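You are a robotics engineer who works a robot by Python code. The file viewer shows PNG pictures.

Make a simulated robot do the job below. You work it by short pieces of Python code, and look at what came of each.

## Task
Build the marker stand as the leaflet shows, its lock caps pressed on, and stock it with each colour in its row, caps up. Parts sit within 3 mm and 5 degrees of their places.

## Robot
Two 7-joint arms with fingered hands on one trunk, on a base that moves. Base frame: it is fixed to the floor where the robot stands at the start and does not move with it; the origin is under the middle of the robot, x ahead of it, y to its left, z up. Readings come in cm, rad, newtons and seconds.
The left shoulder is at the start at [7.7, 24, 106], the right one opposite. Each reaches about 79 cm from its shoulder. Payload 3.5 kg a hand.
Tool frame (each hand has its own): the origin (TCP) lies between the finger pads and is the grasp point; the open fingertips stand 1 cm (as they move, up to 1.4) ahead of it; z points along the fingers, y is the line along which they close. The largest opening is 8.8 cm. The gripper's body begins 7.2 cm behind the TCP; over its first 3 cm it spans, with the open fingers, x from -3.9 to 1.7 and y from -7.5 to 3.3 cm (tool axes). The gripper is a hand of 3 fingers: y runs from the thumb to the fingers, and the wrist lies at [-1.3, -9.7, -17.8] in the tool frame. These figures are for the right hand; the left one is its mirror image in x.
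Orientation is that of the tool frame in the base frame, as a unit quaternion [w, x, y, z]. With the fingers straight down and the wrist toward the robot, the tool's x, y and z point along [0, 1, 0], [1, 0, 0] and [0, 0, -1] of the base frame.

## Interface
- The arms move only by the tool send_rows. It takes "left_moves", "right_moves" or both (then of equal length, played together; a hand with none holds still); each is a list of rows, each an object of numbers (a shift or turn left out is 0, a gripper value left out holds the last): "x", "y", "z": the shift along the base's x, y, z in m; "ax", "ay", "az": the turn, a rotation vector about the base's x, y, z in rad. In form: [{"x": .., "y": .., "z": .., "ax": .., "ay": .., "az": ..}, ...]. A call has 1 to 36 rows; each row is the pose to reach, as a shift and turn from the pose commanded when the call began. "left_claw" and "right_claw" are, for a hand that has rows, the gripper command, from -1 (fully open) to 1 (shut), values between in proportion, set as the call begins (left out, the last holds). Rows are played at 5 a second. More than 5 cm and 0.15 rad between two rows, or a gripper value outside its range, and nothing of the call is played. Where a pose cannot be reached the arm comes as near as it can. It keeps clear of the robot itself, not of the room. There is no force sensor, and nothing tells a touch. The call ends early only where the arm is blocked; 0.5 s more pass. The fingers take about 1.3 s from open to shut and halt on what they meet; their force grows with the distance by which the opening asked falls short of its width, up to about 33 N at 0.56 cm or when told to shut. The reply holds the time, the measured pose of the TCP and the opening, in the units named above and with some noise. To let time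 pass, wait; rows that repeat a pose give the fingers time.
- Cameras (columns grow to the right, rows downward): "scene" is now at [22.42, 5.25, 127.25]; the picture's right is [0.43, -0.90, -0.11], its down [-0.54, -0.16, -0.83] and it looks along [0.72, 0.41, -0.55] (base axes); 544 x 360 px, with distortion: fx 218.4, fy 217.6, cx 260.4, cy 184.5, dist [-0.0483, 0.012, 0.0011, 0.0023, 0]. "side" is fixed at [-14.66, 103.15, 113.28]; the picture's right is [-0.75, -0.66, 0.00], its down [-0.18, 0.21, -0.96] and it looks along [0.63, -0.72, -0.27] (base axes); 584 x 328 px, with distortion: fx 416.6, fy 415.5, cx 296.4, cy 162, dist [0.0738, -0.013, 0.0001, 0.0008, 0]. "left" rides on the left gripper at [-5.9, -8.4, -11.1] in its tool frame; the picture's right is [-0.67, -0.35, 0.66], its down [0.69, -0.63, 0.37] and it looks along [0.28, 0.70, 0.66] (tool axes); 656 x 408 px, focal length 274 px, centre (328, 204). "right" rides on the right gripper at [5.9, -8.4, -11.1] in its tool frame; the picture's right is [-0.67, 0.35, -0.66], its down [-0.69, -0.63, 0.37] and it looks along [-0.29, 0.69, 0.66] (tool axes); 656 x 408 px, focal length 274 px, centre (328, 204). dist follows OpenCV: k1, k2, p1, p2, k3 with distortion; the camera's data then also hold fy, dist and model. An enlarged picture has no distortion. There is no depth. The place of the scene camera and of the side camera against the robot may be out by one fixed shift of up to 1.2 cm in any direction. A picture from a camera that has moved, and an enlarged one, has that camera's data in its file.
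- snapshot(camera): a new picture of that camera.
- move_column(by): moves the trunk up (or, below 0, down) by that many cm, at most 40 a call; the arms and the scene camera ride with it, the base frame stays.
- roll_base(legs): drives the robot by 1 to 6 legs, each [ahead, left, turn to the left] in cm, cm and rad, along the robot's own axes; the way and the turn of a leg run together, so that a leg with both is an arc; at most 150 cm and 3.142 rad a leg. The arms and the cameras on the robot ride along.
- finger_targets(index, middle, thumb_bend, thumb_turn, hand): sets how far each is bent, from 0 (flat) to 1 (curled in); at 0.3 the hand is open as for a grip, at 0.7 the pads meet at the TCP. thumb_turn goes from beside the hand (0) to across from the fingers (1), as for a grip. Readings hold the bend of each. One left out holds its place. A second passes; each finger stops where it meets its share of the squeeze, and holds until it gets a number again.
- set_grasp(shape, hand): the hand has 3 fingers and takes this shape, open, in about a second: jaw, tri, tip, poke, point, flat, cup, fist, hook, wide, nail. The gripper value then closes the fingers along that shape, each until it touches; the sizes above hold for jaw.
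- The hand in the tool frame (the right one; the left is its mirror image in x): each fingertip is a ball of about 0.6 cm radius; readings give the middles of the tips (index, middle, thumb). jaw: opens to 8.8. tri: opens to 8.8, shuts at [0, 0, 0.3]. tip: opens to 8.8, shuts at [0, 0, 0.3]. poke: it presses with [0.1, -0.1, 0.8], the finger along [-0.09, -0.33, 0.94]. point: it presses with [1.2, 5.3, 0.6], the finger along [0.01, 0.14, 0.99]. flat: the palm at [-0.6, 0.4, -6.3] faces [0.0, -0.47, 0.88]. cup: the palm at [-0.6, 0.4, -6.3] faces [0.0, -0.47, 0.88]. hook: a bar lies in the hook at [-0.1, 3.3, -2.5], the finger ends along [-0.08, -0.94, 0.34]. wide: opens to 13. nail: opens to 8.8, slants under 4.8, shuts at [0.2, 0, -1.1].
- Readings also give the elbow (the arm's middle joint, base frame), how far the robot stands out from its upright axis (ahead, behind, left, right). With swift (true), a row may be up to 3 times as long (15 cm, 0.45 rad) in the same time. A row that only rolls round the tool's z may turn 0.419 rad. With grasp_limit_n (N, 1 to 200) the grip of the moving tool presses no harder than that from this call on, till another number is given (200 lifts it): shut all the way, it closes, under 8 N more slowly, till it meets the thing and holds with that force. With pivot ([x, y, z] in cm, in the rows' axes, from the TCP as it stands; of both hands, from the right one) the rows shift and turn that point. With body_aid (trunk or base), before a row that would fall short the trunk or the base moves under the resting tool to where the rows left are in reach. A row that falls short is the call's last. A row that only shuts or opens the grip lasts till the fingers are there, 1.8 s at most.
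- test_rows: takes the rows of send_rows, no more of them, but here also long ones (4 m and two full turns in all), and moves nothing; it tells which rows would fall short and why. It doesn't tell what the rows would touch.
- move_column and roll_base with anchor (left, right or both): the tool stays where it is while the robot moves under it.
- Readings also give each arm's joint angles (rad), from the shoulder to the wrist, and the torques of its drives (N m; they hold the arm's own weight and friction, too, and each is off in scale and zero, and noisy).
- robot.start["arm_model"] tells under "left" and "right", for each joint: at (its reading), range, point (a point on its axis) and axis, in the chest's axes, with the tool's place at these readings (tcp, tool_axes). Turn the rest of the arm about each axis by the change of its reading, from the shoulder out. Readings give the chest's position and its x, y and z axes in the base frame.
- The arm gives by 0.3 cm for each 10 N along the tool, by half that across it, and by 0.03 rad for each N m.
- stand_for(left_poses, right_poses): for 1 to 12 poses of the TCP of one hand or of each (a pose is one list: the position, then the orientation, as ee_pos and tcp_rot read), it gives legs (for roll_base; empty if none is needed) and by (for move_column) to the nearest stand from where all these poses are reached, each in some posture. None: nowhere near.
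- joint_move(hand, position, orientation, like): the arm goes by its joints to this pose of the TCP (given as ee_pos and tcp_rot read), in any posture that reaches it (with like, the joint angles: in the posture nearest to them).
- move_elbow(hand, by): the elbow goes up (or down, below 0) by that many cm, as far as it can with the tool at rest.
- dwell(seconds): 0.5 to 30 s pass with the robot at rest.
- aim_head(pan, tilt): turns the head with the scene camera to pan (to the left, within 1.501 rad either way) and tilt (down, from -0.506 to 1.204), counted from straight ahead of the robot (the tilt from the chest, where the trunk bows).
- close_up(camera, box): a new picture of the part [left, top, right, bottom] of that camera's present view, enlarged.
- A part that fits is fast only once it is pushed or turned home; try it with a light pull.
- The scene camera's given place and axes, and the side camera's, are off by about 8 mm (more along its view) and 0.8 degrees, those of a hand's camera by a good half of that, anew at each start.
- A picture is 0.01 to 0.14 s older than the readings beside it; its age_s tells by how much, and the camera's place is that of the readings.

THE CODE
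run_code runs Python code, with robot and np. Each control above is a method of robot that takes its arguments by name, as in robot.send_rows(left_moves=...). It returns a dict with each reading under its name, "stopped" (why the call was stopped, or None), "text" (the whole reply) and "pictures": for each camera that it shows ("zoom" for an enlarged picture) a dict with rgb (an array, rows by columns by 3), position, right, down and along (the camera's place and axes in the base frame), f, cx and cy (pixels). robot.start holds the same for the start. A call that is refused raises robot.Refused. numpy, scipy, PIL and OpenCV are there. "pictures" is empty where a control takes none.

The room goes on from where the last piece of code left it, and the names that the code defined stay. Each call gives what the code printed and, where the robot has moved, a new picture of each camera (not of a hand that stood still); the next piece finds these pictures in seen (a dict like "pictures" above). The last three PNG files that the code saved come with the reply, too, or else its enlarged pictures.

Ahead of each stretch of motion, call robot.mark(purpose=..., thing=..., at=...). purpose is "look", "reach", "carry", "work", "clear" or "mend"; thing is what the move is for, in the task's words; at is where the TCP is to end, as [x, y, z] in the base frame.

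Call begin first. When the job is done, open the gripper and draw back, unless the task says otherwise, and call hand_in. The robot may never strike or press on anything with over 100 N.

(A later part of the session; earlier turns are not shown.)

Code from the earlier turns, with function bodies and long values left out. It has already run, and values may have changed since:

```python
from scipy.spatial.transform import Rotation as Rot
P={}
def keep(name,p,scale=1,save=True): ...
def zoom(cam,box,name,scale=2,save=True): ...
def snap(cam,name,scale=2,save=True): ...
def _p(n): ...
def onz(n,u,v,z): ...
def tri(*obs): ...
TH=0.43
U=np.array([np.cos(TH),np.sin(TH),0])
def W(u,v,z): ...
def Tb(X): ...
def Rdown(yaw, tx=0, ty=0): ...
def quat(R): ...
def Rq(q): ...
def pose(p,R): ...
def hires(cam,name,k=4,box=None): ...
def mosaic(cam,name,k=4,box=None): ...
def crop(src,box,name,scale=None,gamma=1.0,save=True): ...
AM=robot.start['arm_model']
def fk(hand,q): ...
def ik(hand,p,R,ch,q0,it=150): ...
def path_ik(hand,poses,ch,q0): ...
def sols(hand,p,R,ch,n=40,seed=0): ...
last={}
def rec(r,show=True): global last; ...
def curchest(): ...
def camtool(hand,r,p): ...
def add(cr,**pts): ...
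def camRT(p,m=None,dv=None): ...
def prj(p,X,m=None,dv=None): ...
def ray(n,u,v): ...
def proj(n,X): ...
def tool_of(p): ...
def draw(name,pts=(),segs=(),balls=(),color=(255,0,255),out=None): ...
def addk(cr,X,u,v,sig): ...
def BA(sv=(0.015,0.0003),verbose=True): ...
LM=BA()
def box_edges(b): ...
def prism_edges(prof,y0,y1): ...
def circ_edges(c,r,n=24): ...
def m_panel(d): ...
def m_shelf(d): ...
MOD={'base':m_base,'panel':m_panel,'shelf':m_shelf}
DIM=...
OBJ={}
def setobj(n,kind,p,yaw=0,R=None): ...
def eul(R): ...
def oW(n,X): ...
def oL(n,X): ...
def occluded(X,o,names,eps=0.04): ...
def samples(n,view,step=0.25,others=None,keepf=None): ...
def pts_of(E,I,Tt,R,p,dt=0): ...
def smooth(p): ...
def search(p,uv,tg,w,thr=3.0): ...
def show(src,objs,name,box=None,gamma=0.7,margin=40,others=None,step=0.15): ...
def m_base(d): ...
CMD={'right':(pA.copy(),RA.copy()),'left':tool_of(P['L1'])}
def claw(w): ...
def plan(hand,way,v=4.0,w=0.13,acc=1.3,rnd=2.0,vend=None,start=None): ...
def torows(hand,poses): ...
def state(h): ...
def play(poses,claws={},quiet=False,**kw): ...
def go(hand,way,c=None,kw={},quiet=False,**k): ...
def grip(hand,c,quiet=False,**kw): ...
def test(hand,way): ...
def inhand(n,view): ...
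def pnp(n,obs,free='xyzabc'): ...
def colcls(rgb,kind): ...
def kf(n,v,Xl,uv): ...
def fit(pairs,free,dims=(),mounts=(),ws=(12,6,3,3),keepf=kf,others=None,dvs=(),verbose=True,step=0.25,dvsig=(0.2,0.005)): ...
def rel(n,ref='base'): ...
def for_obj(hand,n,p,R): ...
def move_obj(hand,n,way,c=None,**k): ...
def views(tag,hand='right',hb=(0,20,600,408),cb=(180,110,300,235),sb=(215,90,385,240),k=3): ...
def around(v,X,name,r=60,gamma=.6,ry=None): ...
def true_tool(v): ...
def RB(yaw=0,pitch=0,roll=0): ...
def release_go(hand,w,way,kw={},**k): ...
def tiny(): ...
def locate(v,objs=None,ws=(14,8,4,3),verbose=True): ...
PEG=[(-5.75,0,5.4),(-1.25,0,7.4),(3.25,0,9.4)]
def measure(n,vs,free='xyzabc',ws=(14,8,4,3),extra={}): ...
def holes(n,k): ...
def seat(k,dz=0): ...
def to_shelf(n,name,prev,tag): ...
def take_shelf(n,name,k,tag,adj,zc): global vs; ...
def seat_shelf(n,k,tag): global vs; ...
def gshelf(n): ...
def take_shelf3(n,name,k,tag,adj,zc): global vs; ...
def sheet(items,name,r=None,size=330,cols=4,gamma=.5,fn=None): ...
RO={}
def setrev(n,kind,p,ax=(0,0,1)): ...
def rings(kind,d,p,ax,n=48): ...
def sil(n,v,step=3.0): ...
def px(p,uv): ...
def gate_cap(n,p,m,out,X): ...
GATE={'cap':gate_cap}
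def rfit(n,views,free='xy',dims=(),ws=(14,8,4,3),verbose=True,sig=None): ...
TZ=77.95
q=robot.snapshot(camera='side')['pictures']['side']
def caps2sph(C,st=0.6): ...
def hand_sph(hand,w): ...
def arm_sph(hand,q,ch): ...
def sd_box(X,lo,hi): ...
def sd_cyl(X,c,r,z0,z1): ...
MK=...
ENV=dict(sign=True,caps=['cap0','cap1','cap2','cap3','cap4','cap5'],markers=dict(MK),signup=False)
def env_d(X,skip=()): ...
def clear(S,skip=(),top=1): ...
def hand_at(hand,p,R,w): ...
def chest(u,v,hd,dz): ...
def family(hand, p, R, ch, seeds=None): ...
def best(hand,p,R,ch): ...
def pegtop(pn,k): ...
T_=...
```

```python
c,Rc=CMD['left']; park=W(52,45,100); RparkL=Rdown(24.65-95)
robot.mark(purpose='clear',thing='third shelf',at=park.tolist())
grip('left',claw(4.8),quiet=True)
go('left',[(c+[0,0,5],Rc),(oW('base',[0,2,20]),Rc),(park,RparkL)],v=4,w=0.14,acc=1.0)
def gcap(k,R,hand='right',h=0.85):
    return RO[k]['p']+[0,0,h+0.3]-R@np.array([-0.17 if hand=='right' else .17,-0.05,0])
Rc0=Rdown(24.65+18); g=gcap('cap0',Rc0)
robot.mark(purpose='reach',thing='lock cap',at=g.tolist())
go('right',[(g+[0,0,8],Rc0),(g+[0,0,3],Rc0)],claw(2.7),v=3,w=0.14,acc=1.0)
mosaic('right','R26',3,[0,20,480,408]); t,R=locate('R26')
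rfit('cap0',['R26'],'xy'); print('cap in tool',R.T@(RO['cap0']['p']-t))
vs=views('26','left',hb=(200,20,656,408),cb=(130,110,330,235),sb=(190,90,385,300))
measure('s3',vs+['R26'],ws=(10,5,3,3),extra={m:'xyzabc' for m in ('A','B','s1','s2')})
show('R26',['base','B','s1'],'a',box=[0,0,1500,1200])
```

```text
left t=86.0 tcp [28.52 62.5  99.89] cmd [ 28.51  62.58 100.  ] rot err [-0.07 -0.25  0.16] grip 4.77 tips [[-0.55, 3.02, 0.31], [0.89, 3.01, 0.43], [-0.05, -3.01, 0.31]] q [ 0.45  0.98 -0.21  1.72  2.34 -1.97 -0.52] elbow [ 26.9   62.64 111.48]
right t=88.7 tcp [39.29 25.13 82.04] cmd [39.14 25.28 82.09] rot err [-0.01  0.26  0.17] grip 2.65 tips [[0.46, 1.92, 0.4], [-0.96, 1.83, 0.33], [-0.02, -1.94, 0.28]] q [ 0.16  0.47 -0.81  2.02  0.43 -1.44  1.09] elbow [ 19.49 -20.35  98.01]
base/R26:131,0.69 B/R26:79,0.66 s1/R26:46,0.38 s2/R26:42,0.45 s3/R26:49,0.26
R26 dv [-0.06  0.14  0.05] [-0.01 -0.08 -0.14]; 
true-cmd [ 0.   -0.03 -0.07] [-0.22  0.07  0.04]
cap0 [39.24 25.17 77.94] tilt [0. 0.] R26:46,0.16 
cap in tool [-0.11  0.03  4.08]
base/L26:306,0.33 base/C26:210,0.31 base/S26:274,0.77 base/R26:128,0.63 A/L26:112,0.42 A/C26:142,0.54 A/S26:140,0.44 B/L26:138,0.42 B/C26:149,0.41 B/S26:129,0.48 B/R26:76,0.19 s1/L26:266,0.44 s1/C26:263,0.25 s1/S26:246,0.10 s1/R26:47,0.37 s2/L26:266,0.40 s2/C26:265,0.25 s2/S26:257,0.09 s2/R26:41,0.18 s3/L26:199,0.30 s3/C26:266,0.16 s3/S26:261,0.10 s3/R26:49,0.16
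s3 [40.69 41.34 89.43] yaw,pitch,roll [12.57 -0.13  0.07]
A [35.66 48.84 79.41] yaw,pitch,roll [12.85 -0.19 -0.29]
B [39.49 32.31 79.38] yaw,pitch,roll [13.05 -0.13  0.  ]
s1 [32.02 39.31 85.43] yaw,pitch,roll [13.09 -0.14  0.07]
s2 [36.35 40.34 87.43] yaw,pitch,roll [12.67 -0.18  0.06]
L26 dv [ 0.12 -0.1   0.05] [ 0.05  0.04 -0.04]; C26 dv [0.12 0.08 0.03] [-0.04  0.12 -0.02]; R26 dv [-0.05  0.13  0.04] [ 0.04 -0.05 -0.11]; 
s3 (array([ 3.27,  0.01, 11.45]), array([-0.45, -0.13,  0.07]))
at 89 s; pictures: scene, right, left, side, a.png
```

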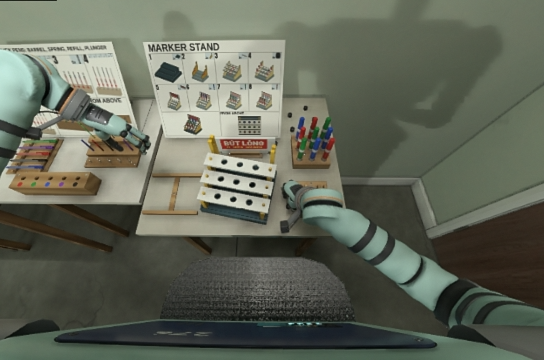

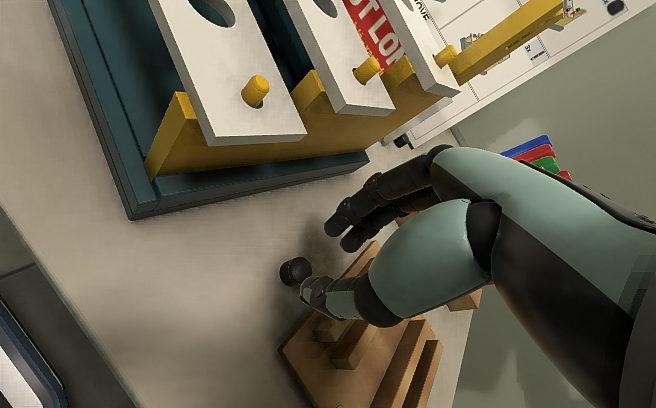

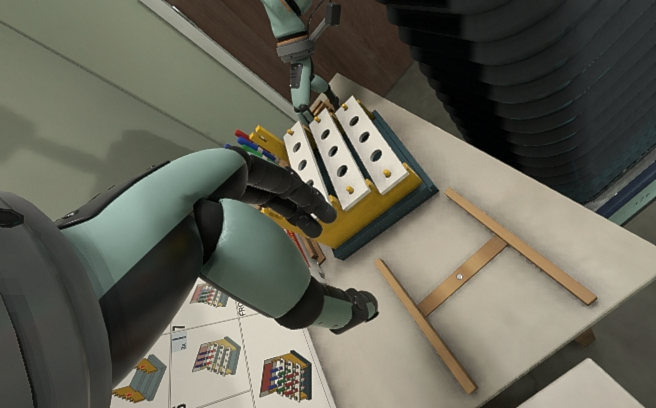

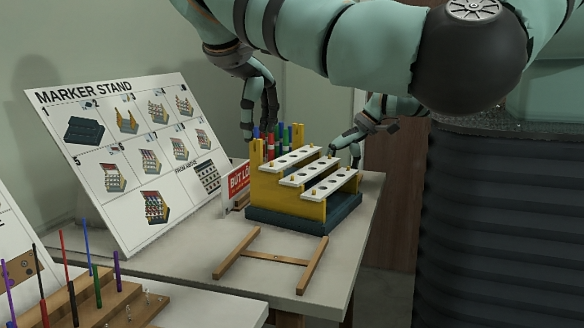

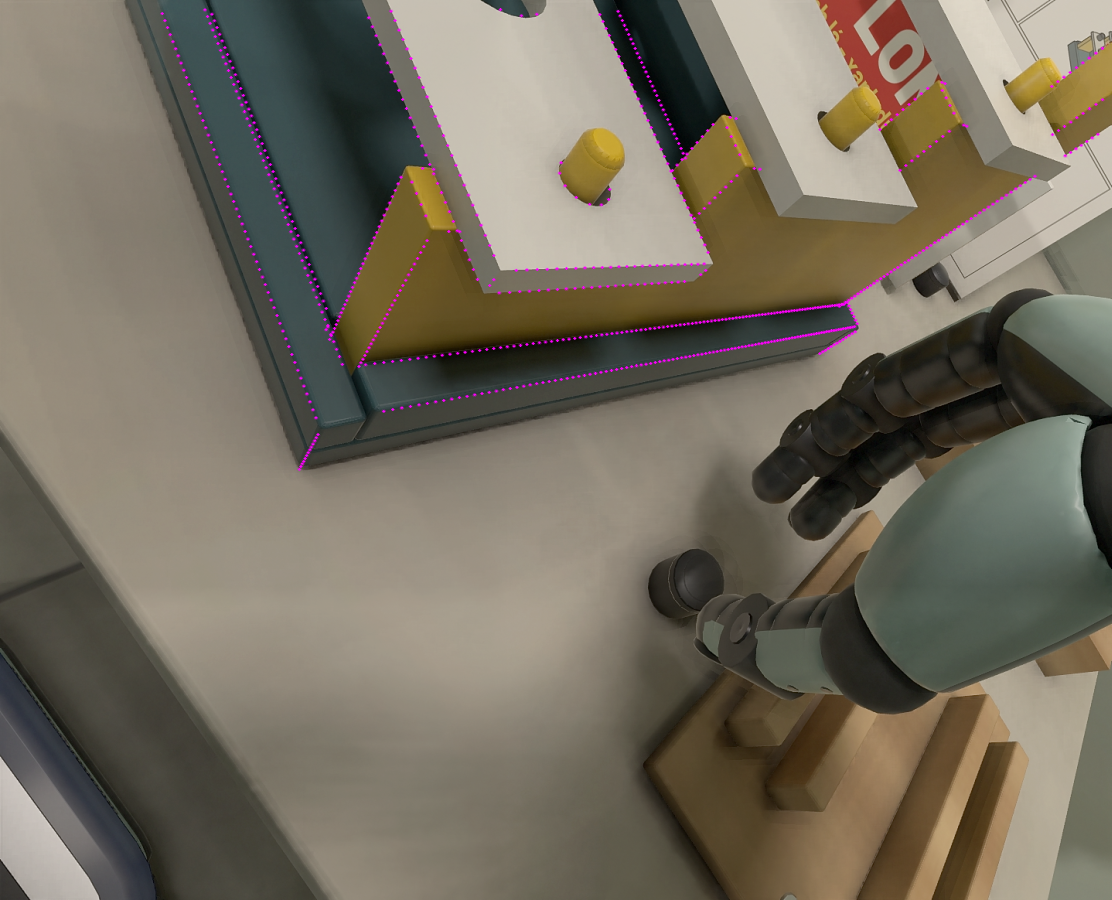

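```python
def down_on(hand,k,t,R,want,**kw):
    now=R.T@(RO[k]['p']-t); d=R@(now-np.array(want)); c,Rc=CMD[hand]
    return go(hand,[(c+[d[0],d[1],d[2]*.35],Rc),(c+d,Rc)],v=1.2,acc=0.5,rnd=0.4,**kw)
down_on('right','cap0',t,R,[-0.2,-0.08,1.15],quiet=True)
grip('right',1.0,grasp_limit_n=12)
def near(hand,name,k=6,box=None):
    box=box or ([262,205,371,305] if hand=='right' else [285,205,394,305])
    return mosaic(hand,name,k,box)
near('right','R27'); P['R27']['dv']=np.zeros(6)
t,R=true_tool('R27'); setrev('cap0','cap',t+R@np.array([-.2,-.08,1.15]))
crop('R27',[0,0,700,700],'a',gamma=.45); draw('a',pts=sil('cap0','R27',8)[5])
```

```text
right t=91.7 tcp [39.23 25.46 79.08] cmd [39.16 25.41 79.16] rot err [-0.01  0.26  0.17] grip 0.65 tips [[0.46, 0.38, 0.2], [-0.92, 0.51, 0.17], [0.02, -0.42, 0.01]] q [ 0.15  0.46 -0.84  1.93  0.36 -1.33  1.08] elbow [ 19.7  -20.2   97.74]
at 92 s; pictures: scene, right, side, a.png
```

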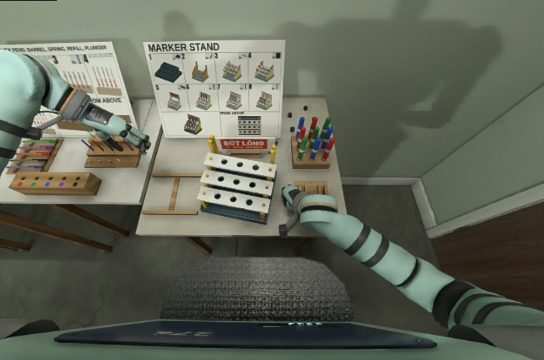

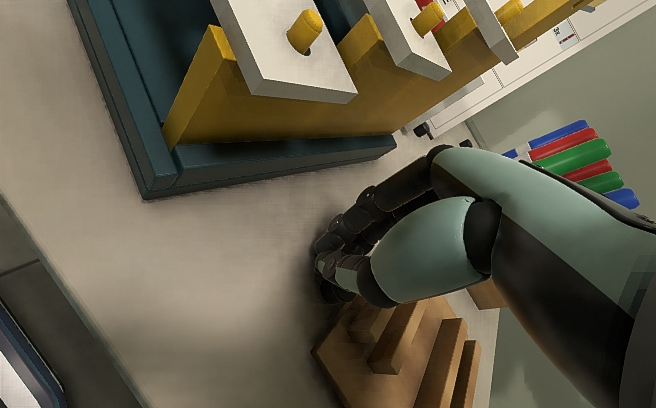

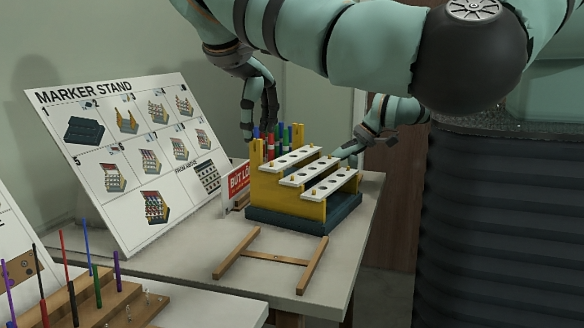

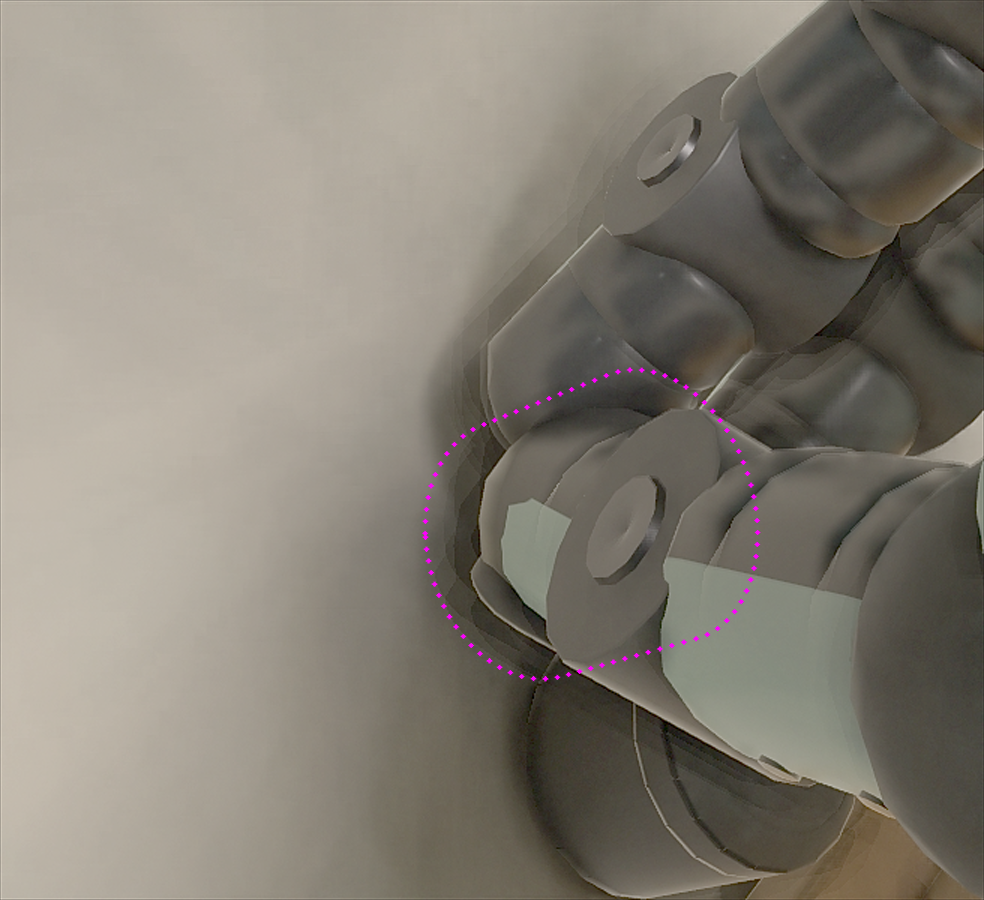

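```python
mosaic('right','R28',3,[0,20,480,408]); t,R=locate('R28'); P['R27']['dv']=P['R28']['dv']
X=onz('a',665,775,TZ+.2); setrev('cap0','cap',[X[0],X[1],TZ]); print(X)
mosaic('scene','C28',6,[250,170,340,230]); P['C28']['dv']=P['C26']['dv']
rfit('cap0',['R27'],'xy',ws=(30,16,8,4)); print('cap in tool',R.T@(RO['cap0']['p']-t), Tb(RO['cap0']['p']))
sheet([(v,RO['cap0']['p']+[0,0,.6],2.5) for v in ('R28','C28')],'a',size=500,cols=2,fn=lambda i,v:sil('cap0',v)[5])
for dz in (2,3,4):
    print(dz,clear(hand_at('right',CMD['right'][0]+[0,0,dz],CMD['right'][1],8.8),['cap0'],3))
```

```text
base/R28:88,0.60 B/R28:51,0.69 s1/R28:30,0.28 s2/R28:24,0.35
R28 dv [-0.01  0.15  0.03] [-0.06  0.01 -0.05]; 
true-cmd [-0.07 -0.05  0.07] [-0.09  0.23  0.2 ]
[39.72 23.52 78.15]
cap0 [39.33 23.36 77.95] tilt [0. 0.] R27:7,1.79 
cap in tool [-1.62 -1.18  1.28] [45.49  4.84 77.95]
2 [(1.67, 'base'), (2.31, 's2'), (2.42, 'B')]
3 [(1.95, 'base'), (1.99, 's2'), (2.42, 'B')]
4 [(1.82, 's2'), (2.35, 's3'), (2.42, 'B')]
at 92 s; pictures: a.png
```

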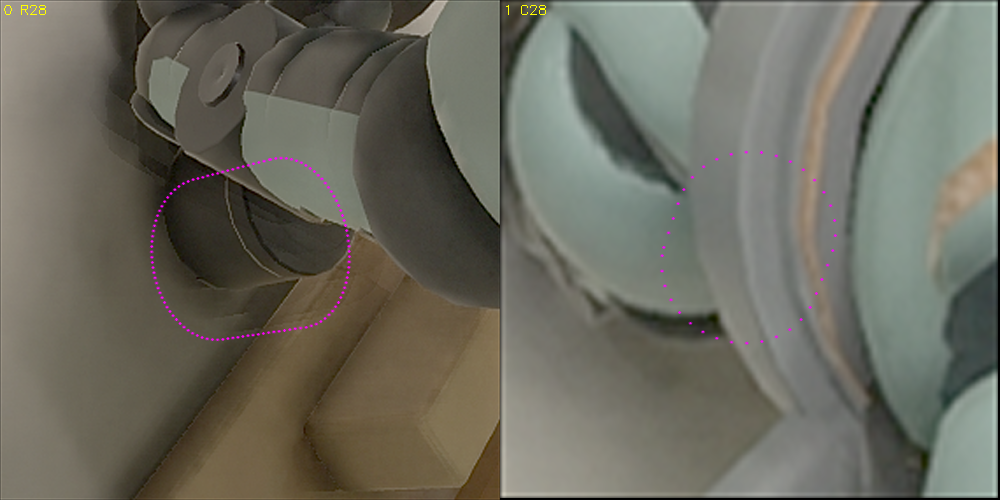

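```python
c,Rc=CMD['right']; Rc0=Rdown(24.65+8)
robot.mark(purpose='mend',thing='lock cap',at=(c+[0,0,3]).tolist())
go('right',[(c+[0,0,1.8],Rc),(W(45.7,5.3,82.2),Rc0)],v=1.5,acc=0.7,rnd=.6)
r=rec(robot.set_grasp(shape='tip',hand='right')); print(state('right'),last['right_bend'],last['right_shape'])
mosaic('right','R29',3,[0,20,480,408]); t,R=locate('R29')
setrev('cap0','cap',W(45.9,5.2,TZ)); rfit('cap0',['R29'],'xy',ws=(24,14,8,4)); print('cap in tool',R.T@(RO['cap0']['p']-t), Tb(RO['cap0']['p']))
crop('R29',[500,300,1440,1164],'a',gamma=.55); draw('a',pts=sil('cap0','R29',8)[5])
```

```text
right t=93.3 tcp [39.26 23.78 82.23] cmd [39.33 23.87 82.2 ] rot err [-0.1   0.05 -0.04] grip 0.0 tips [[0.59, -0.14, 0.22], [-0.86, 0.24, 0.27], [-0.11, 0.02, 0.08]] q [ 0.08  0.41 -0.76  2.05  0.34 -1.55  1.21] elbow [ 17.35 -18.97  97.02]
right t=94.2 tcp [39.26 23.75 82.25] cmd [39.33 23.87 82.2 ] rot err [-0.1   0.05  0.12] grip 8.0 tips [[0.09, 4.56, 0.28], [-0.69, -0.44, -3.72], [0.01, -4.59, 0.23]] q [ 0.08  0.41 -0.76  2.05  0.34 -1.54  1.21] elbow [ 17.35 -18.97  97.02] [0.33, 0.92, 0.32, 0.97] tip
base/R29:119,0.69 B/R29:67,0.17 s1/R29:38,0.31 s2/R29:30,0.18 s3/R29:26,0.14
R29 dv [-0.14  0.29 -0.04] [-0.03 -0.09 -0.11]; 
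true-cmd [-0.07 -0.06  0.  ] [-0.21 -0.07  0.04]
cap0 [39.57 23.6  77.95] tilt [0. 0.] R29:39,0.13 
cap in tool [-0.33  0.15  4.25] [45.8   4.96 77.95]
at 94 s; pictures: scene, right, side, a.png
```

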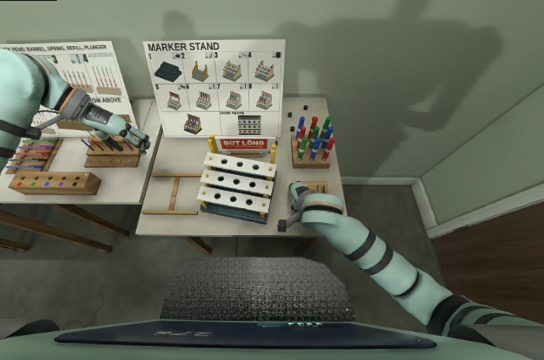

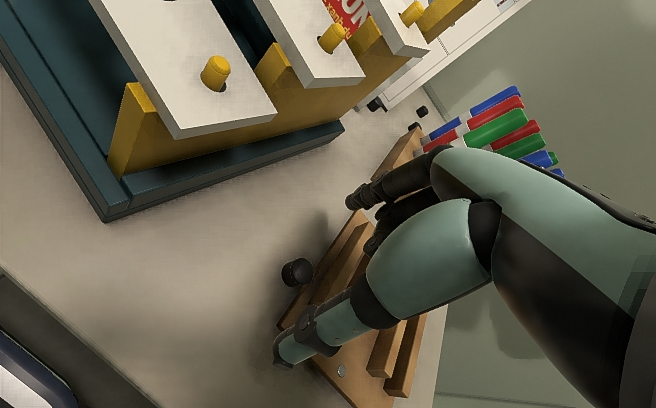

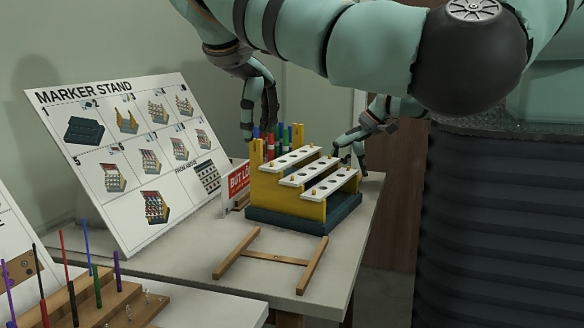

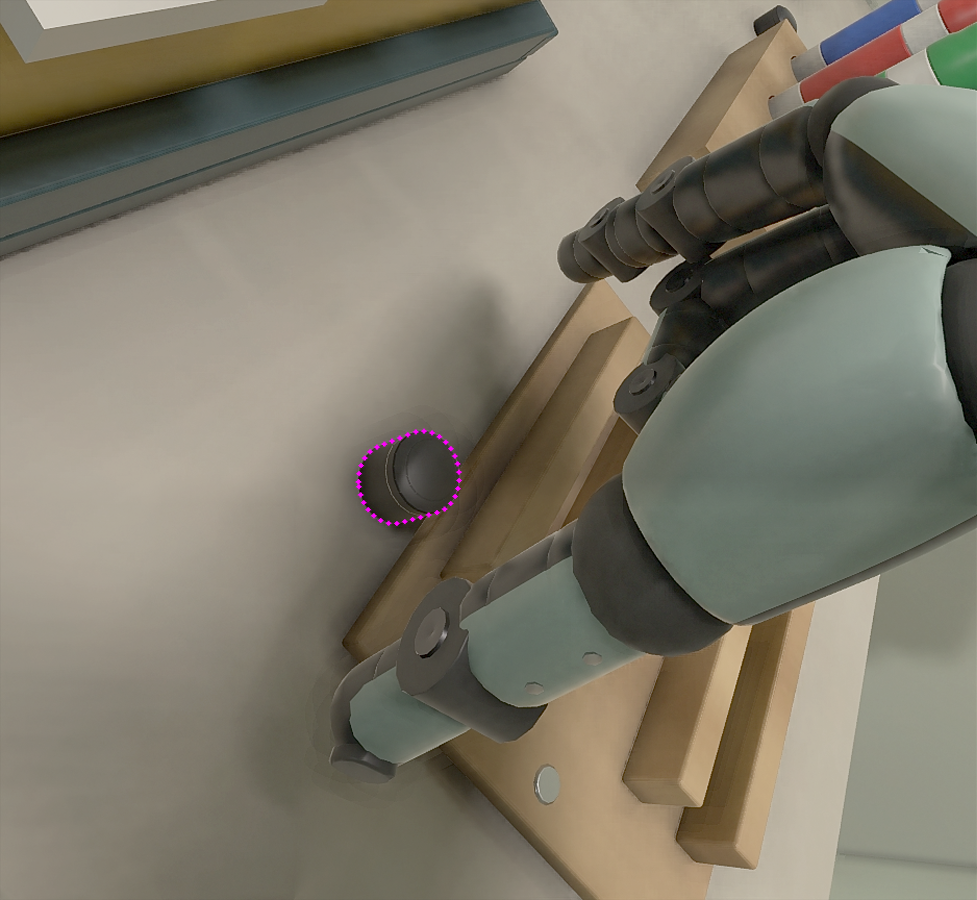

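```python
robot.mark(purpose='reach',thing='lock cap',at=(RO['cap0']['p']+[0,0,1.1]).tolist())
now=R.T@(RO['cap0']['p']-t); d=R@(now-np.array([0.03,0,1.1])); c,Rc=CMD['right']
go('right',[(c+[d[0],d[1],d[2]*.35],Rc),(c+d,Rc)],claw(2.7),v=0.6,acc=0.4,rnd=0.4)
near('right','R30',box=[255,200,364,320]); P['R30']['dv']=P['R29']['dv'].copy(); t,R=true_tool('R30')
p0=RO['cap0']['p'].copy()
rfit('cap0',['R30'],'xyz',ws=(24,14,8,4)); print('cap in tool',R.T@(RO['cap0']['p']-t))
crop('R30',[0,0,800,800],'a',gamma=.5); draw('a',pts=sil('cap0','R30',8)[5],balls=[(t+R@np.array(x),.58) for x in last['right_fingertips']])
```

```text
right t=96.2 tcp [39.7  23.64 79.01] cmd [39.66 23.64 79.05] rot err [-0.1   0.05  0.12] grip 2.43 tips [[-0.01, 1.84, 0.31], [-0.78, -0.34, -3.99], [0.04, -1.78, 0.24]] q [ 0.09  0.43 -0.8   1.95  0.27 -1.41  1.22] elbow [ 17.56 -19.58  97.19]
cap0 [39.92 23.88 77.38] tilt [0. 0.] R30:26,0.41 
cap in tool [-0.24  0.41  1.53]
at 96 s; pictures: scene, right, side, a.png
```

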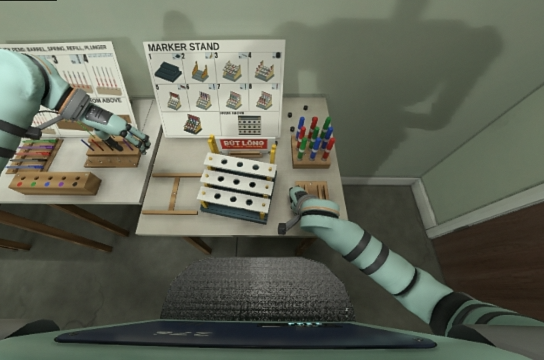

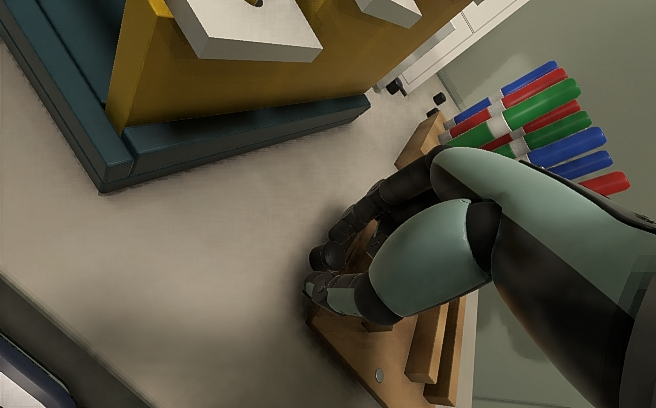

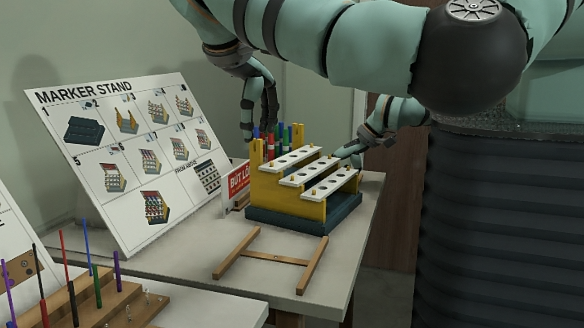

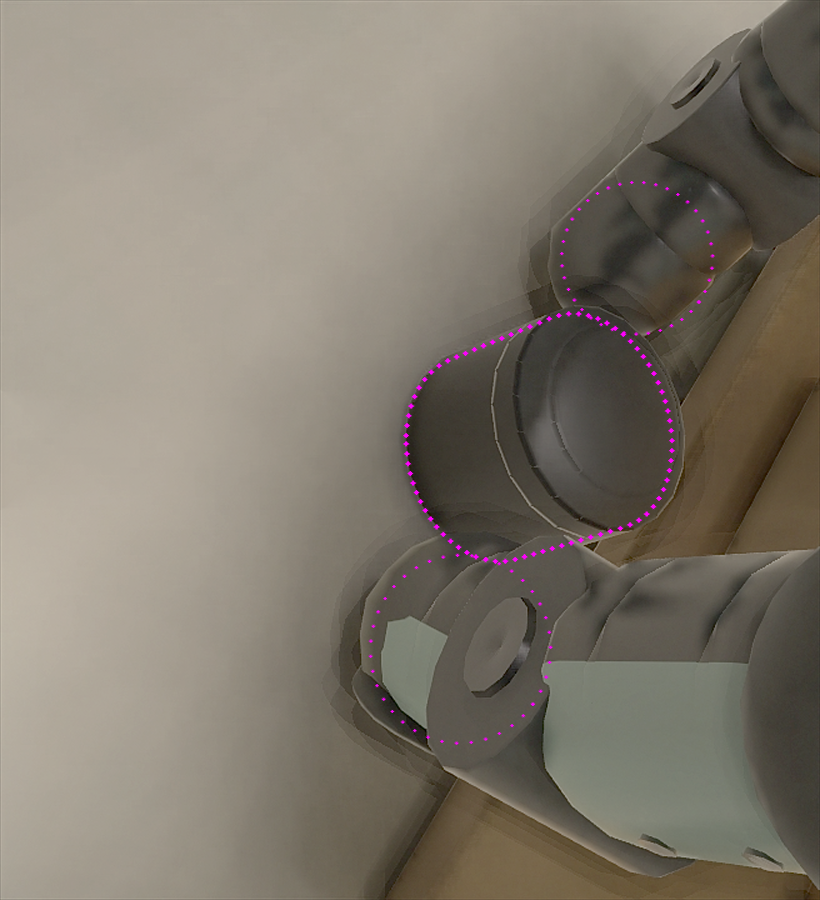

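```python
def gate_cap(n,p,m,out,X):
    a=px(p,m-out*3); b=px(p,m+out*3.5); return (a.max(1)<125)&(a.max(1)-a.min(1)<25)&(b.max(1)>a.max(1)*1.25+6)
GATE['cap']=gate_cap
fit([(n,'R29') for n in OBJ],{},dvs=['R29'],ws=(4,3),dvsig=(.15,.002))
mosaic('right','R31',3,[0,0,480,408]); t,R=locate('R31'); P['R30']['dv']=P['R31']['dv'].copy()
RO['cap0']['p']=p0.copy(); rfit('cap0',['R30'],'xy',ws=(14,8,4)); print('cap in tool',R.T@(RO['cap0']['p']-t),p0)
crop('R30',[0,0,800,800],'a',gamma=.5); draw('a',pts=sil('cap0','R30',8)[5],balls=[(t+R@np.array(x),.58) for x in last['right_fingertips']])
```

```text
base/R29:172,0.62 B/R29:99,0.20 s1/R29:50,0.32 s2/R29:39,0.25 s3/R29:35,0.14
R29 dv [-0.15  0.29 -0.04] [-0.04 -0.11 -0.13]; 
base/R31:87,0.92 B/R31:42,0.12 s1/R31:9,0.52 s2/R31:7,0.29
R31 dv [0.   0.03 0.09] [-0.01 -0.06  0.12]; 
true-cmd [-0.07  0.01 -0.01] [-0.14  0.02  0.26]
cap0 [39.7  23.7  77.95] tilt [0. 0.] R30:74,0.24 
cap in tool [-0.02  0.12  1.09] [39.57 23.6  77.95]
at 96 s; pictures: a.png
```

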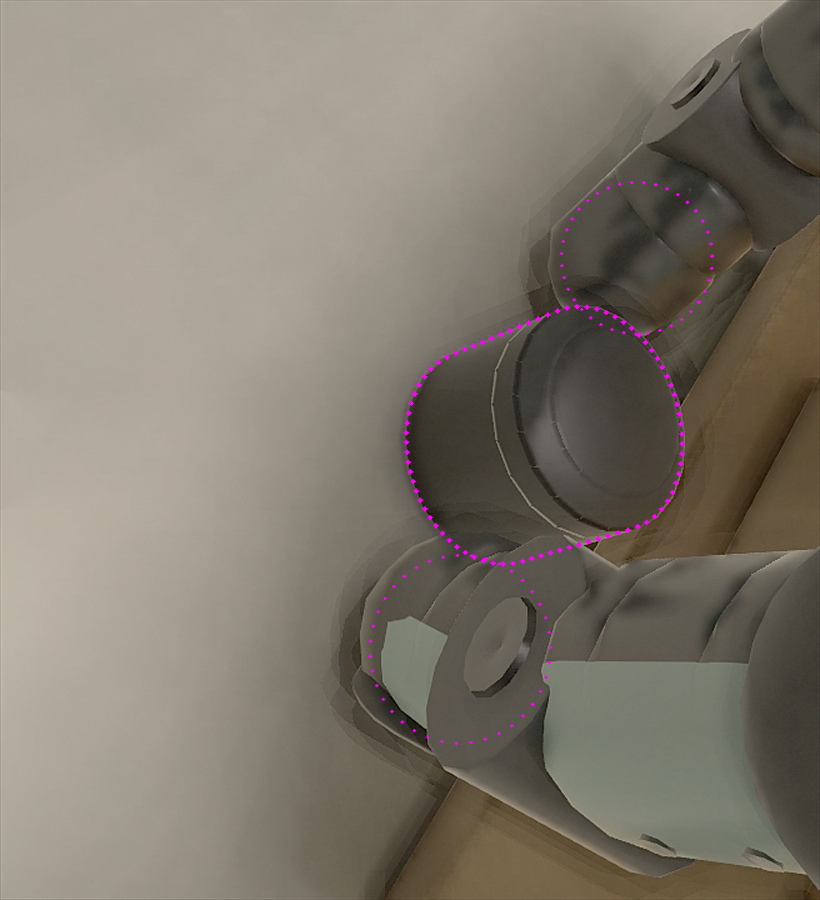

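```python
c,Rc=CMD['right']; c2=c+Rc@np.array([-0.07,0.08,0])
play({'right':[(c2,Rc)]*2},{'right':1.0},grasp_limit_n=6)
near('right','R32',box=[255,200,364,320]); P['R32']['dv']=np.zeros(6); t,R=true_tool('R32')
setrev('cap0','cap',t+R@np.array([0.04,0.04,1.09]))
rfit('cap0',['R32'],'xyab',ws=(14,8,4)); print('cap in tool',R.T@(RO['cap0']['p']-t),R.T@RO['cap0']['ax'])
crop('R32',[0,0,800,800],'a',gamma=.5); draw('a',pts=sil('cap0','R32',8)[5],balls=[(t+R@np.array(x),.58) for x in last['right_fingertips']])
```

```text
right t=97.3 tcp [39.79 23.61 79.09] cmd [39.76 23.62 79.05] rot err [-0.1   0.05  0.12] grip 1.01 tips [[-0.02, 1.05, 0.31], [-0.79, -0.27, -4.05], [-0.01, -1.17, 0.3]] q [ 0.09  0.43 -0.8   1.94  0.27 -1.41  1.22] elbow [ 17.85 -19.45  97.41]
cap0 [39.81 23.59 77.93] tilt [-0.72 -1.25] R32:80,0.68 
cap in tool [-0.    0.04  1.09] [-0.01 -0.02 -1.  ]
at 97 s; pictures: scene, right, side, a.png
```

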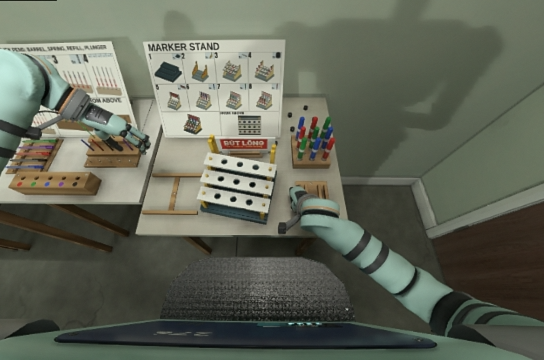

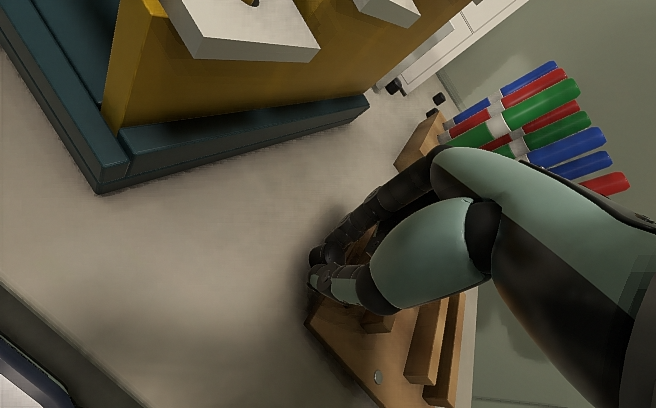

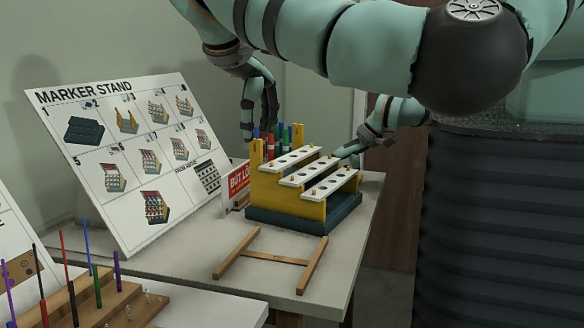

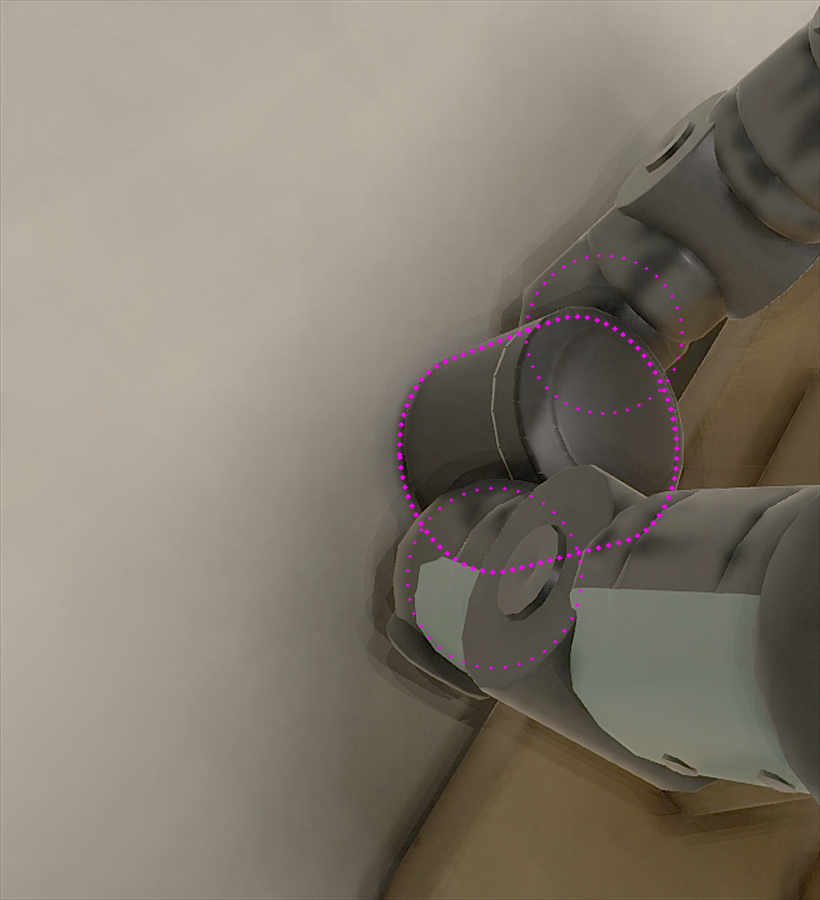

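```python
SHAPE={'right':'tip','left':'jaw'}
_hs=hand_sph
def hand_sph(hand,w):
    if SHAPE[hand]=='jaw': return _hs(hand,w)
    y=w/2+.6; e=(w-4.7)
    iP=(0.45,3.63+.22*e,-3.24); iD=(0.15,3.41+.42*e,-1.06); mP=(-1.4,2.9,-3.2); mD=(-1.05,0.8,-2.7); tI=(0,-3.66-.4*e,-1.63); tM=(0.1,-3.4-.2*e,-4.5)
    C=[((0,y,.3),iD,.6),(iD,iP,.72),(iP,(.9,1.5,-6.5),.75),((-.78,-.3,-4),mD,.6),(mD,mP,.72),(mP,(-1.4,1.9,-6.9),.75),((0,-y,.3),tI,.62),(tI,tM,.8),((.2,-3.2,-5.6),(.2,-3.2,-8),1.4)]
    for x in (0.4,-1.1,-2.5): C.append(((x,0.6,-8),(x,-4.5,-11.2),1.45))
    wr=np.array([-1.3,-9.7,-17.8]); ax=np.array([0,.605,.796]); e1=np.array([1,0,0]); e2=np.cross(ax,e1)
    for a in np.arange(10)*2*np.pi/10:
        d=np.cos(a)*e1+np.sin(a)*e2; C.append((wr+ax*7.2+d*2.3,wr+ax*4.5+d*3.0,1.0))
    C+=[((6.25,-9.2,-11.9),(6.25,-9.2,-11.9),1.9),((2,-7.5,-14),(6,-9.2,-12.5),.8),((3,-9,-15),(6,-10,-14.5),.5)]
    S=caps2sph(C)
    if hand=='left': S[:,0]*=-1
    return S
def check(hand,poses,w,skip=(),load=None,arm=True,q0=None,ch=None):
    q=np.array(q0 if q0 is not None else last[hand+'_joint angles']); ch=ch or curchest(); rg=np.array(AM[hand]['range']); wh=(99,);wa=(99,);wl=(99,);mm=9;me=0
    prev=CMD[hand] if q0 is None else poses[0]
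    for i,(p,R) in enumerate(poses):
        for s in (0.33,0.67,1):
            pp=prev[0]+(p-prev[0])*s; RR=Rot.from_rotvec(Rot.from_matrix(R@prev[1].T).as_rotvec()*s).as_matrix()@prev[1]
            wh=min(wh,clear(hand_at(hand,pp,RR,w),skip)+(i,))
            if load is not None: wl=min(wl,clear(np.c_[load[:,:3]@RR.T+pp,load[:,3]],skip)+(i,))
        if arm:
            q,e,el=ik(hand,p,R,ch,q,40); me=max(me,e); mm=min(mm,(q-rg[:,0]).min(),(rg[:,1]-q).min()); wa=min(wa,clear(arm_sph(hand,q,ch),skip)+(i,))
        prev=(p,R)
    print(f'{len(poses)} rows: hand {wh} load {wl} arm {wa} margin {mm:.2f} ikerr {me:.3f}'); check.q=q
    return min(wh[0],wl[0],wa[0])
CAPLOAD=np.array([[0,0,.4,.8]])
Rpc=Rdown(103.0)
def over_peg(pn,k,R,gap,inh): return pegtop(pn,k)+[0,0,.88+gap]-R@inh
inh=np.array([0.0,0.0,1.09]); c,Rc=CMD['right']; tgt=over_peg('B',0,Rpc,.55,inh)
ps=plan('right',[(c+[0,0,5],Rc),(c+[0,0,10]-1*U,Rdown(55)),(tgt+[0,0,2.5],Rpc),(tgt,Rpc)],v=3,w=.14,acc=.7,rnd=1.5)
if check('right',ps,1.1,['cap0'],CAPLOAD)>0.15:
    robot.mark(purpose='carry',thing='lock cap',at=(tgt-[0,0,1.4]).tolist())
    play({'right':ps})
    vs=views('33','right',hb=(100,60,480,408),cb=(190,130,300,230),sb=(240,130,385,240)); near('right','R33n',box=[255,200,364,320])
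    mosaic('left','L33',6,[300,60,440,220]); P['L33']['dv']=P['L26']['dv'].copy(); vs.append('L33')
    fit([(m,v) for m in OBJ for v in vs],{},dvs=[v for v in vs if v[0]!='S'],ws=(14,8,4,3),dvsig=(0.15,0.002),step=.35); P['R33n']['dv']=P['R33']['dv']
    t,R=true_tool('R33'); setrev('cap0','cap',t+R@inh)
    sheet([(v,pegtop('B',0)+[0,0,1.3],2.6) for v in ('R33n','C33','S33','L33')],'a',size=500,cols=2,fn=lambda i,v:sil('cap0',v,5)[5])
```

```text
16 rows: hand (0.26, 'rack', 0) load (0.18, 'rack', 0) arm (10.85, 'B', 15) margin 0.27 ikerr 0.001
right t=101.0 tcp [33.98 31.07 88.1 ] cmd [33.88 31.01 87.9 ] rot err [ 0.    0.   -0.03] grip 0.92 tips [[-0.01, 1.06, 0.39], [-0.76, -0.2, -4.77], [0.09, -1.18, 0.3]] q [ 0.54  0.56 -0.94  2.    1.22 -1.31  0.18] elbow [ 30.55 -21.5  103.11]
base/R33:200,0.87 base/C33:182,0.47 base/S33:277,0.77 base/L33:238,0.48 A/R33:41,0.23 A/C33:141,0.46 A/S33:140,0.46 A/L33:55,0.51 B/R33:63,0.91 B/C33:129,0.44 B/S33:80,0.38 B/L33:44,0.46 s1/R33:196,0.16 s1/C33:231,0.28 s1/S33:228,0.08 s1/L33:238,0.23 s2/R33:86,0.26 s2/C33:187,0.24 s2/S33:245,0.17 s2/L33:238,0.25 s3/R33:75,0.42 s3/C33:254,0.14 s3/S33:260,0.27 s3/L33:121,0.18
R33 dv [ 0.03  0.11 -0.1 ] [ 0.03  0.05 -0.12]; C33 dv [0.11 0.09 0.04] [-0.05  0.12 -0.02]; L33 dv [ 0.1  -0.1   0.04] [ 0.04  0.02 -0.03];
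at 101 s; pictures: scene, right, side, a.png
```

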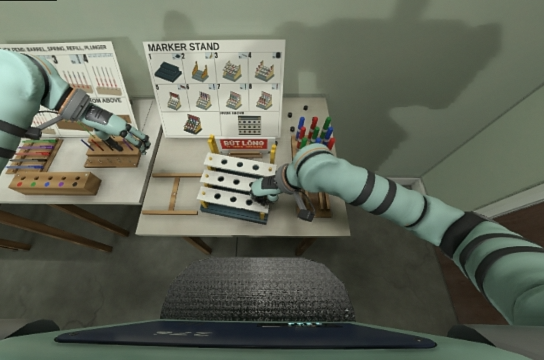

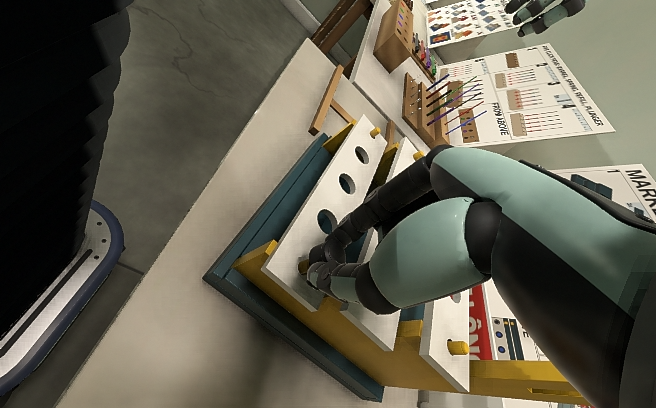

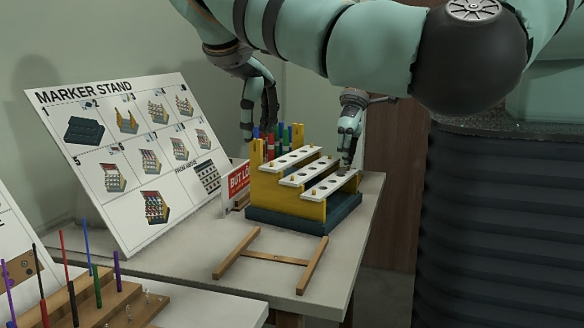

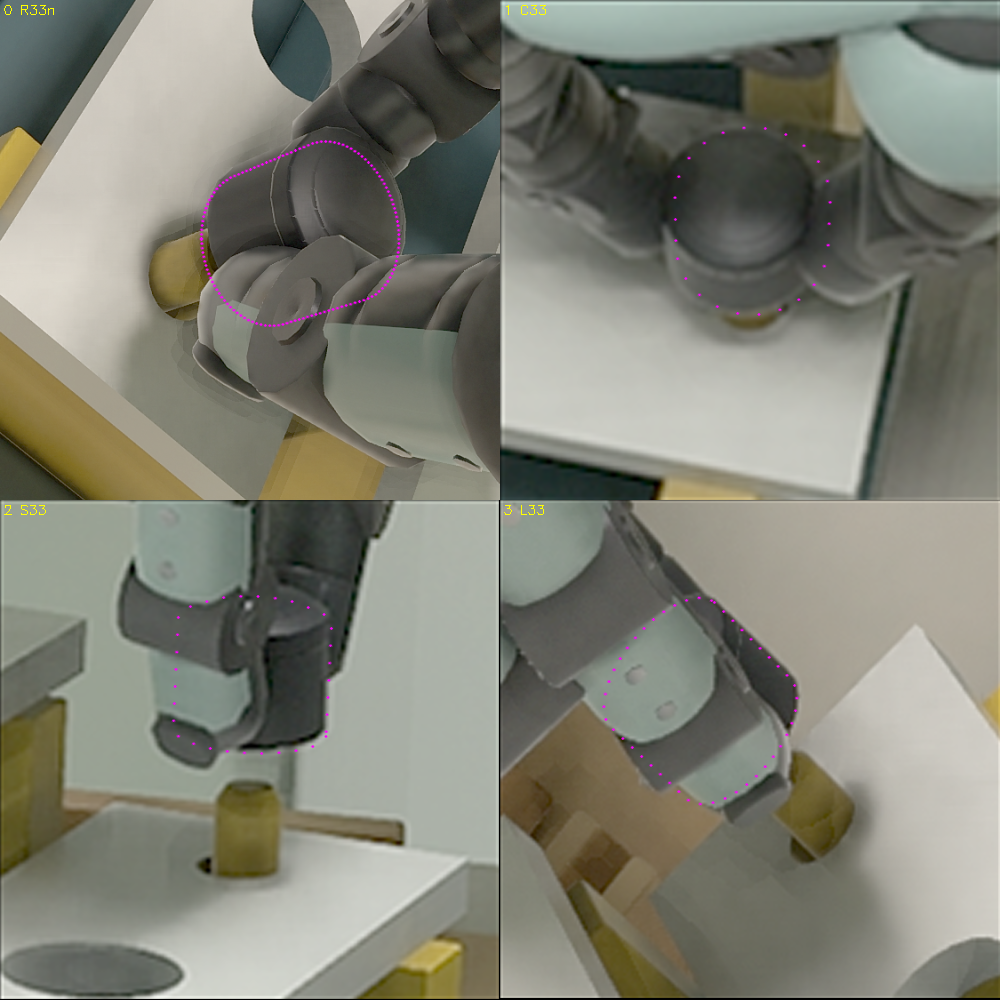

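```python
RO['cap0']['p']+=R@np.array([0,.12,-.02])
rfit('cap0',['R33n','C33','S33','L33'],'xyzab',ws=(8,5,3,3),sig=(0.15,0.03))
print('in tool',R.T@(RO['cap0']['p']-t),'rel peg',OBJ['base']['R'].T@(RO['cap0']['p']-pegtop('B',0)))
def pegpts(pn,k): return np.array([oW(pn,a) for z,rr in ((.62,.35),(1.5,.2)) for a,b in circ_edges((PEG[k][0],0,PEG[k][2]+z),rr,14)])
sheet([(v,pegtop('B',0)+[0,0,1.3],2.2) for v in ('R33n','C33','S33','L33')],'a',size=450,cols=2,fn=lambda i,v:np.r_[sil('cap0',v,5)[5],pegpts('B',0)])
```

```text
cap0 [33.84 31.06 86.96] tilt [0.87 1.69] R33n:76,0.65 C33:19,0.80 S33:26,0.59 L33:25,0.18 
in tool [0.05 0.07 1.03] rel peg [-0.03  0.06  1.57]
at 101 s; pictures: a.png
```

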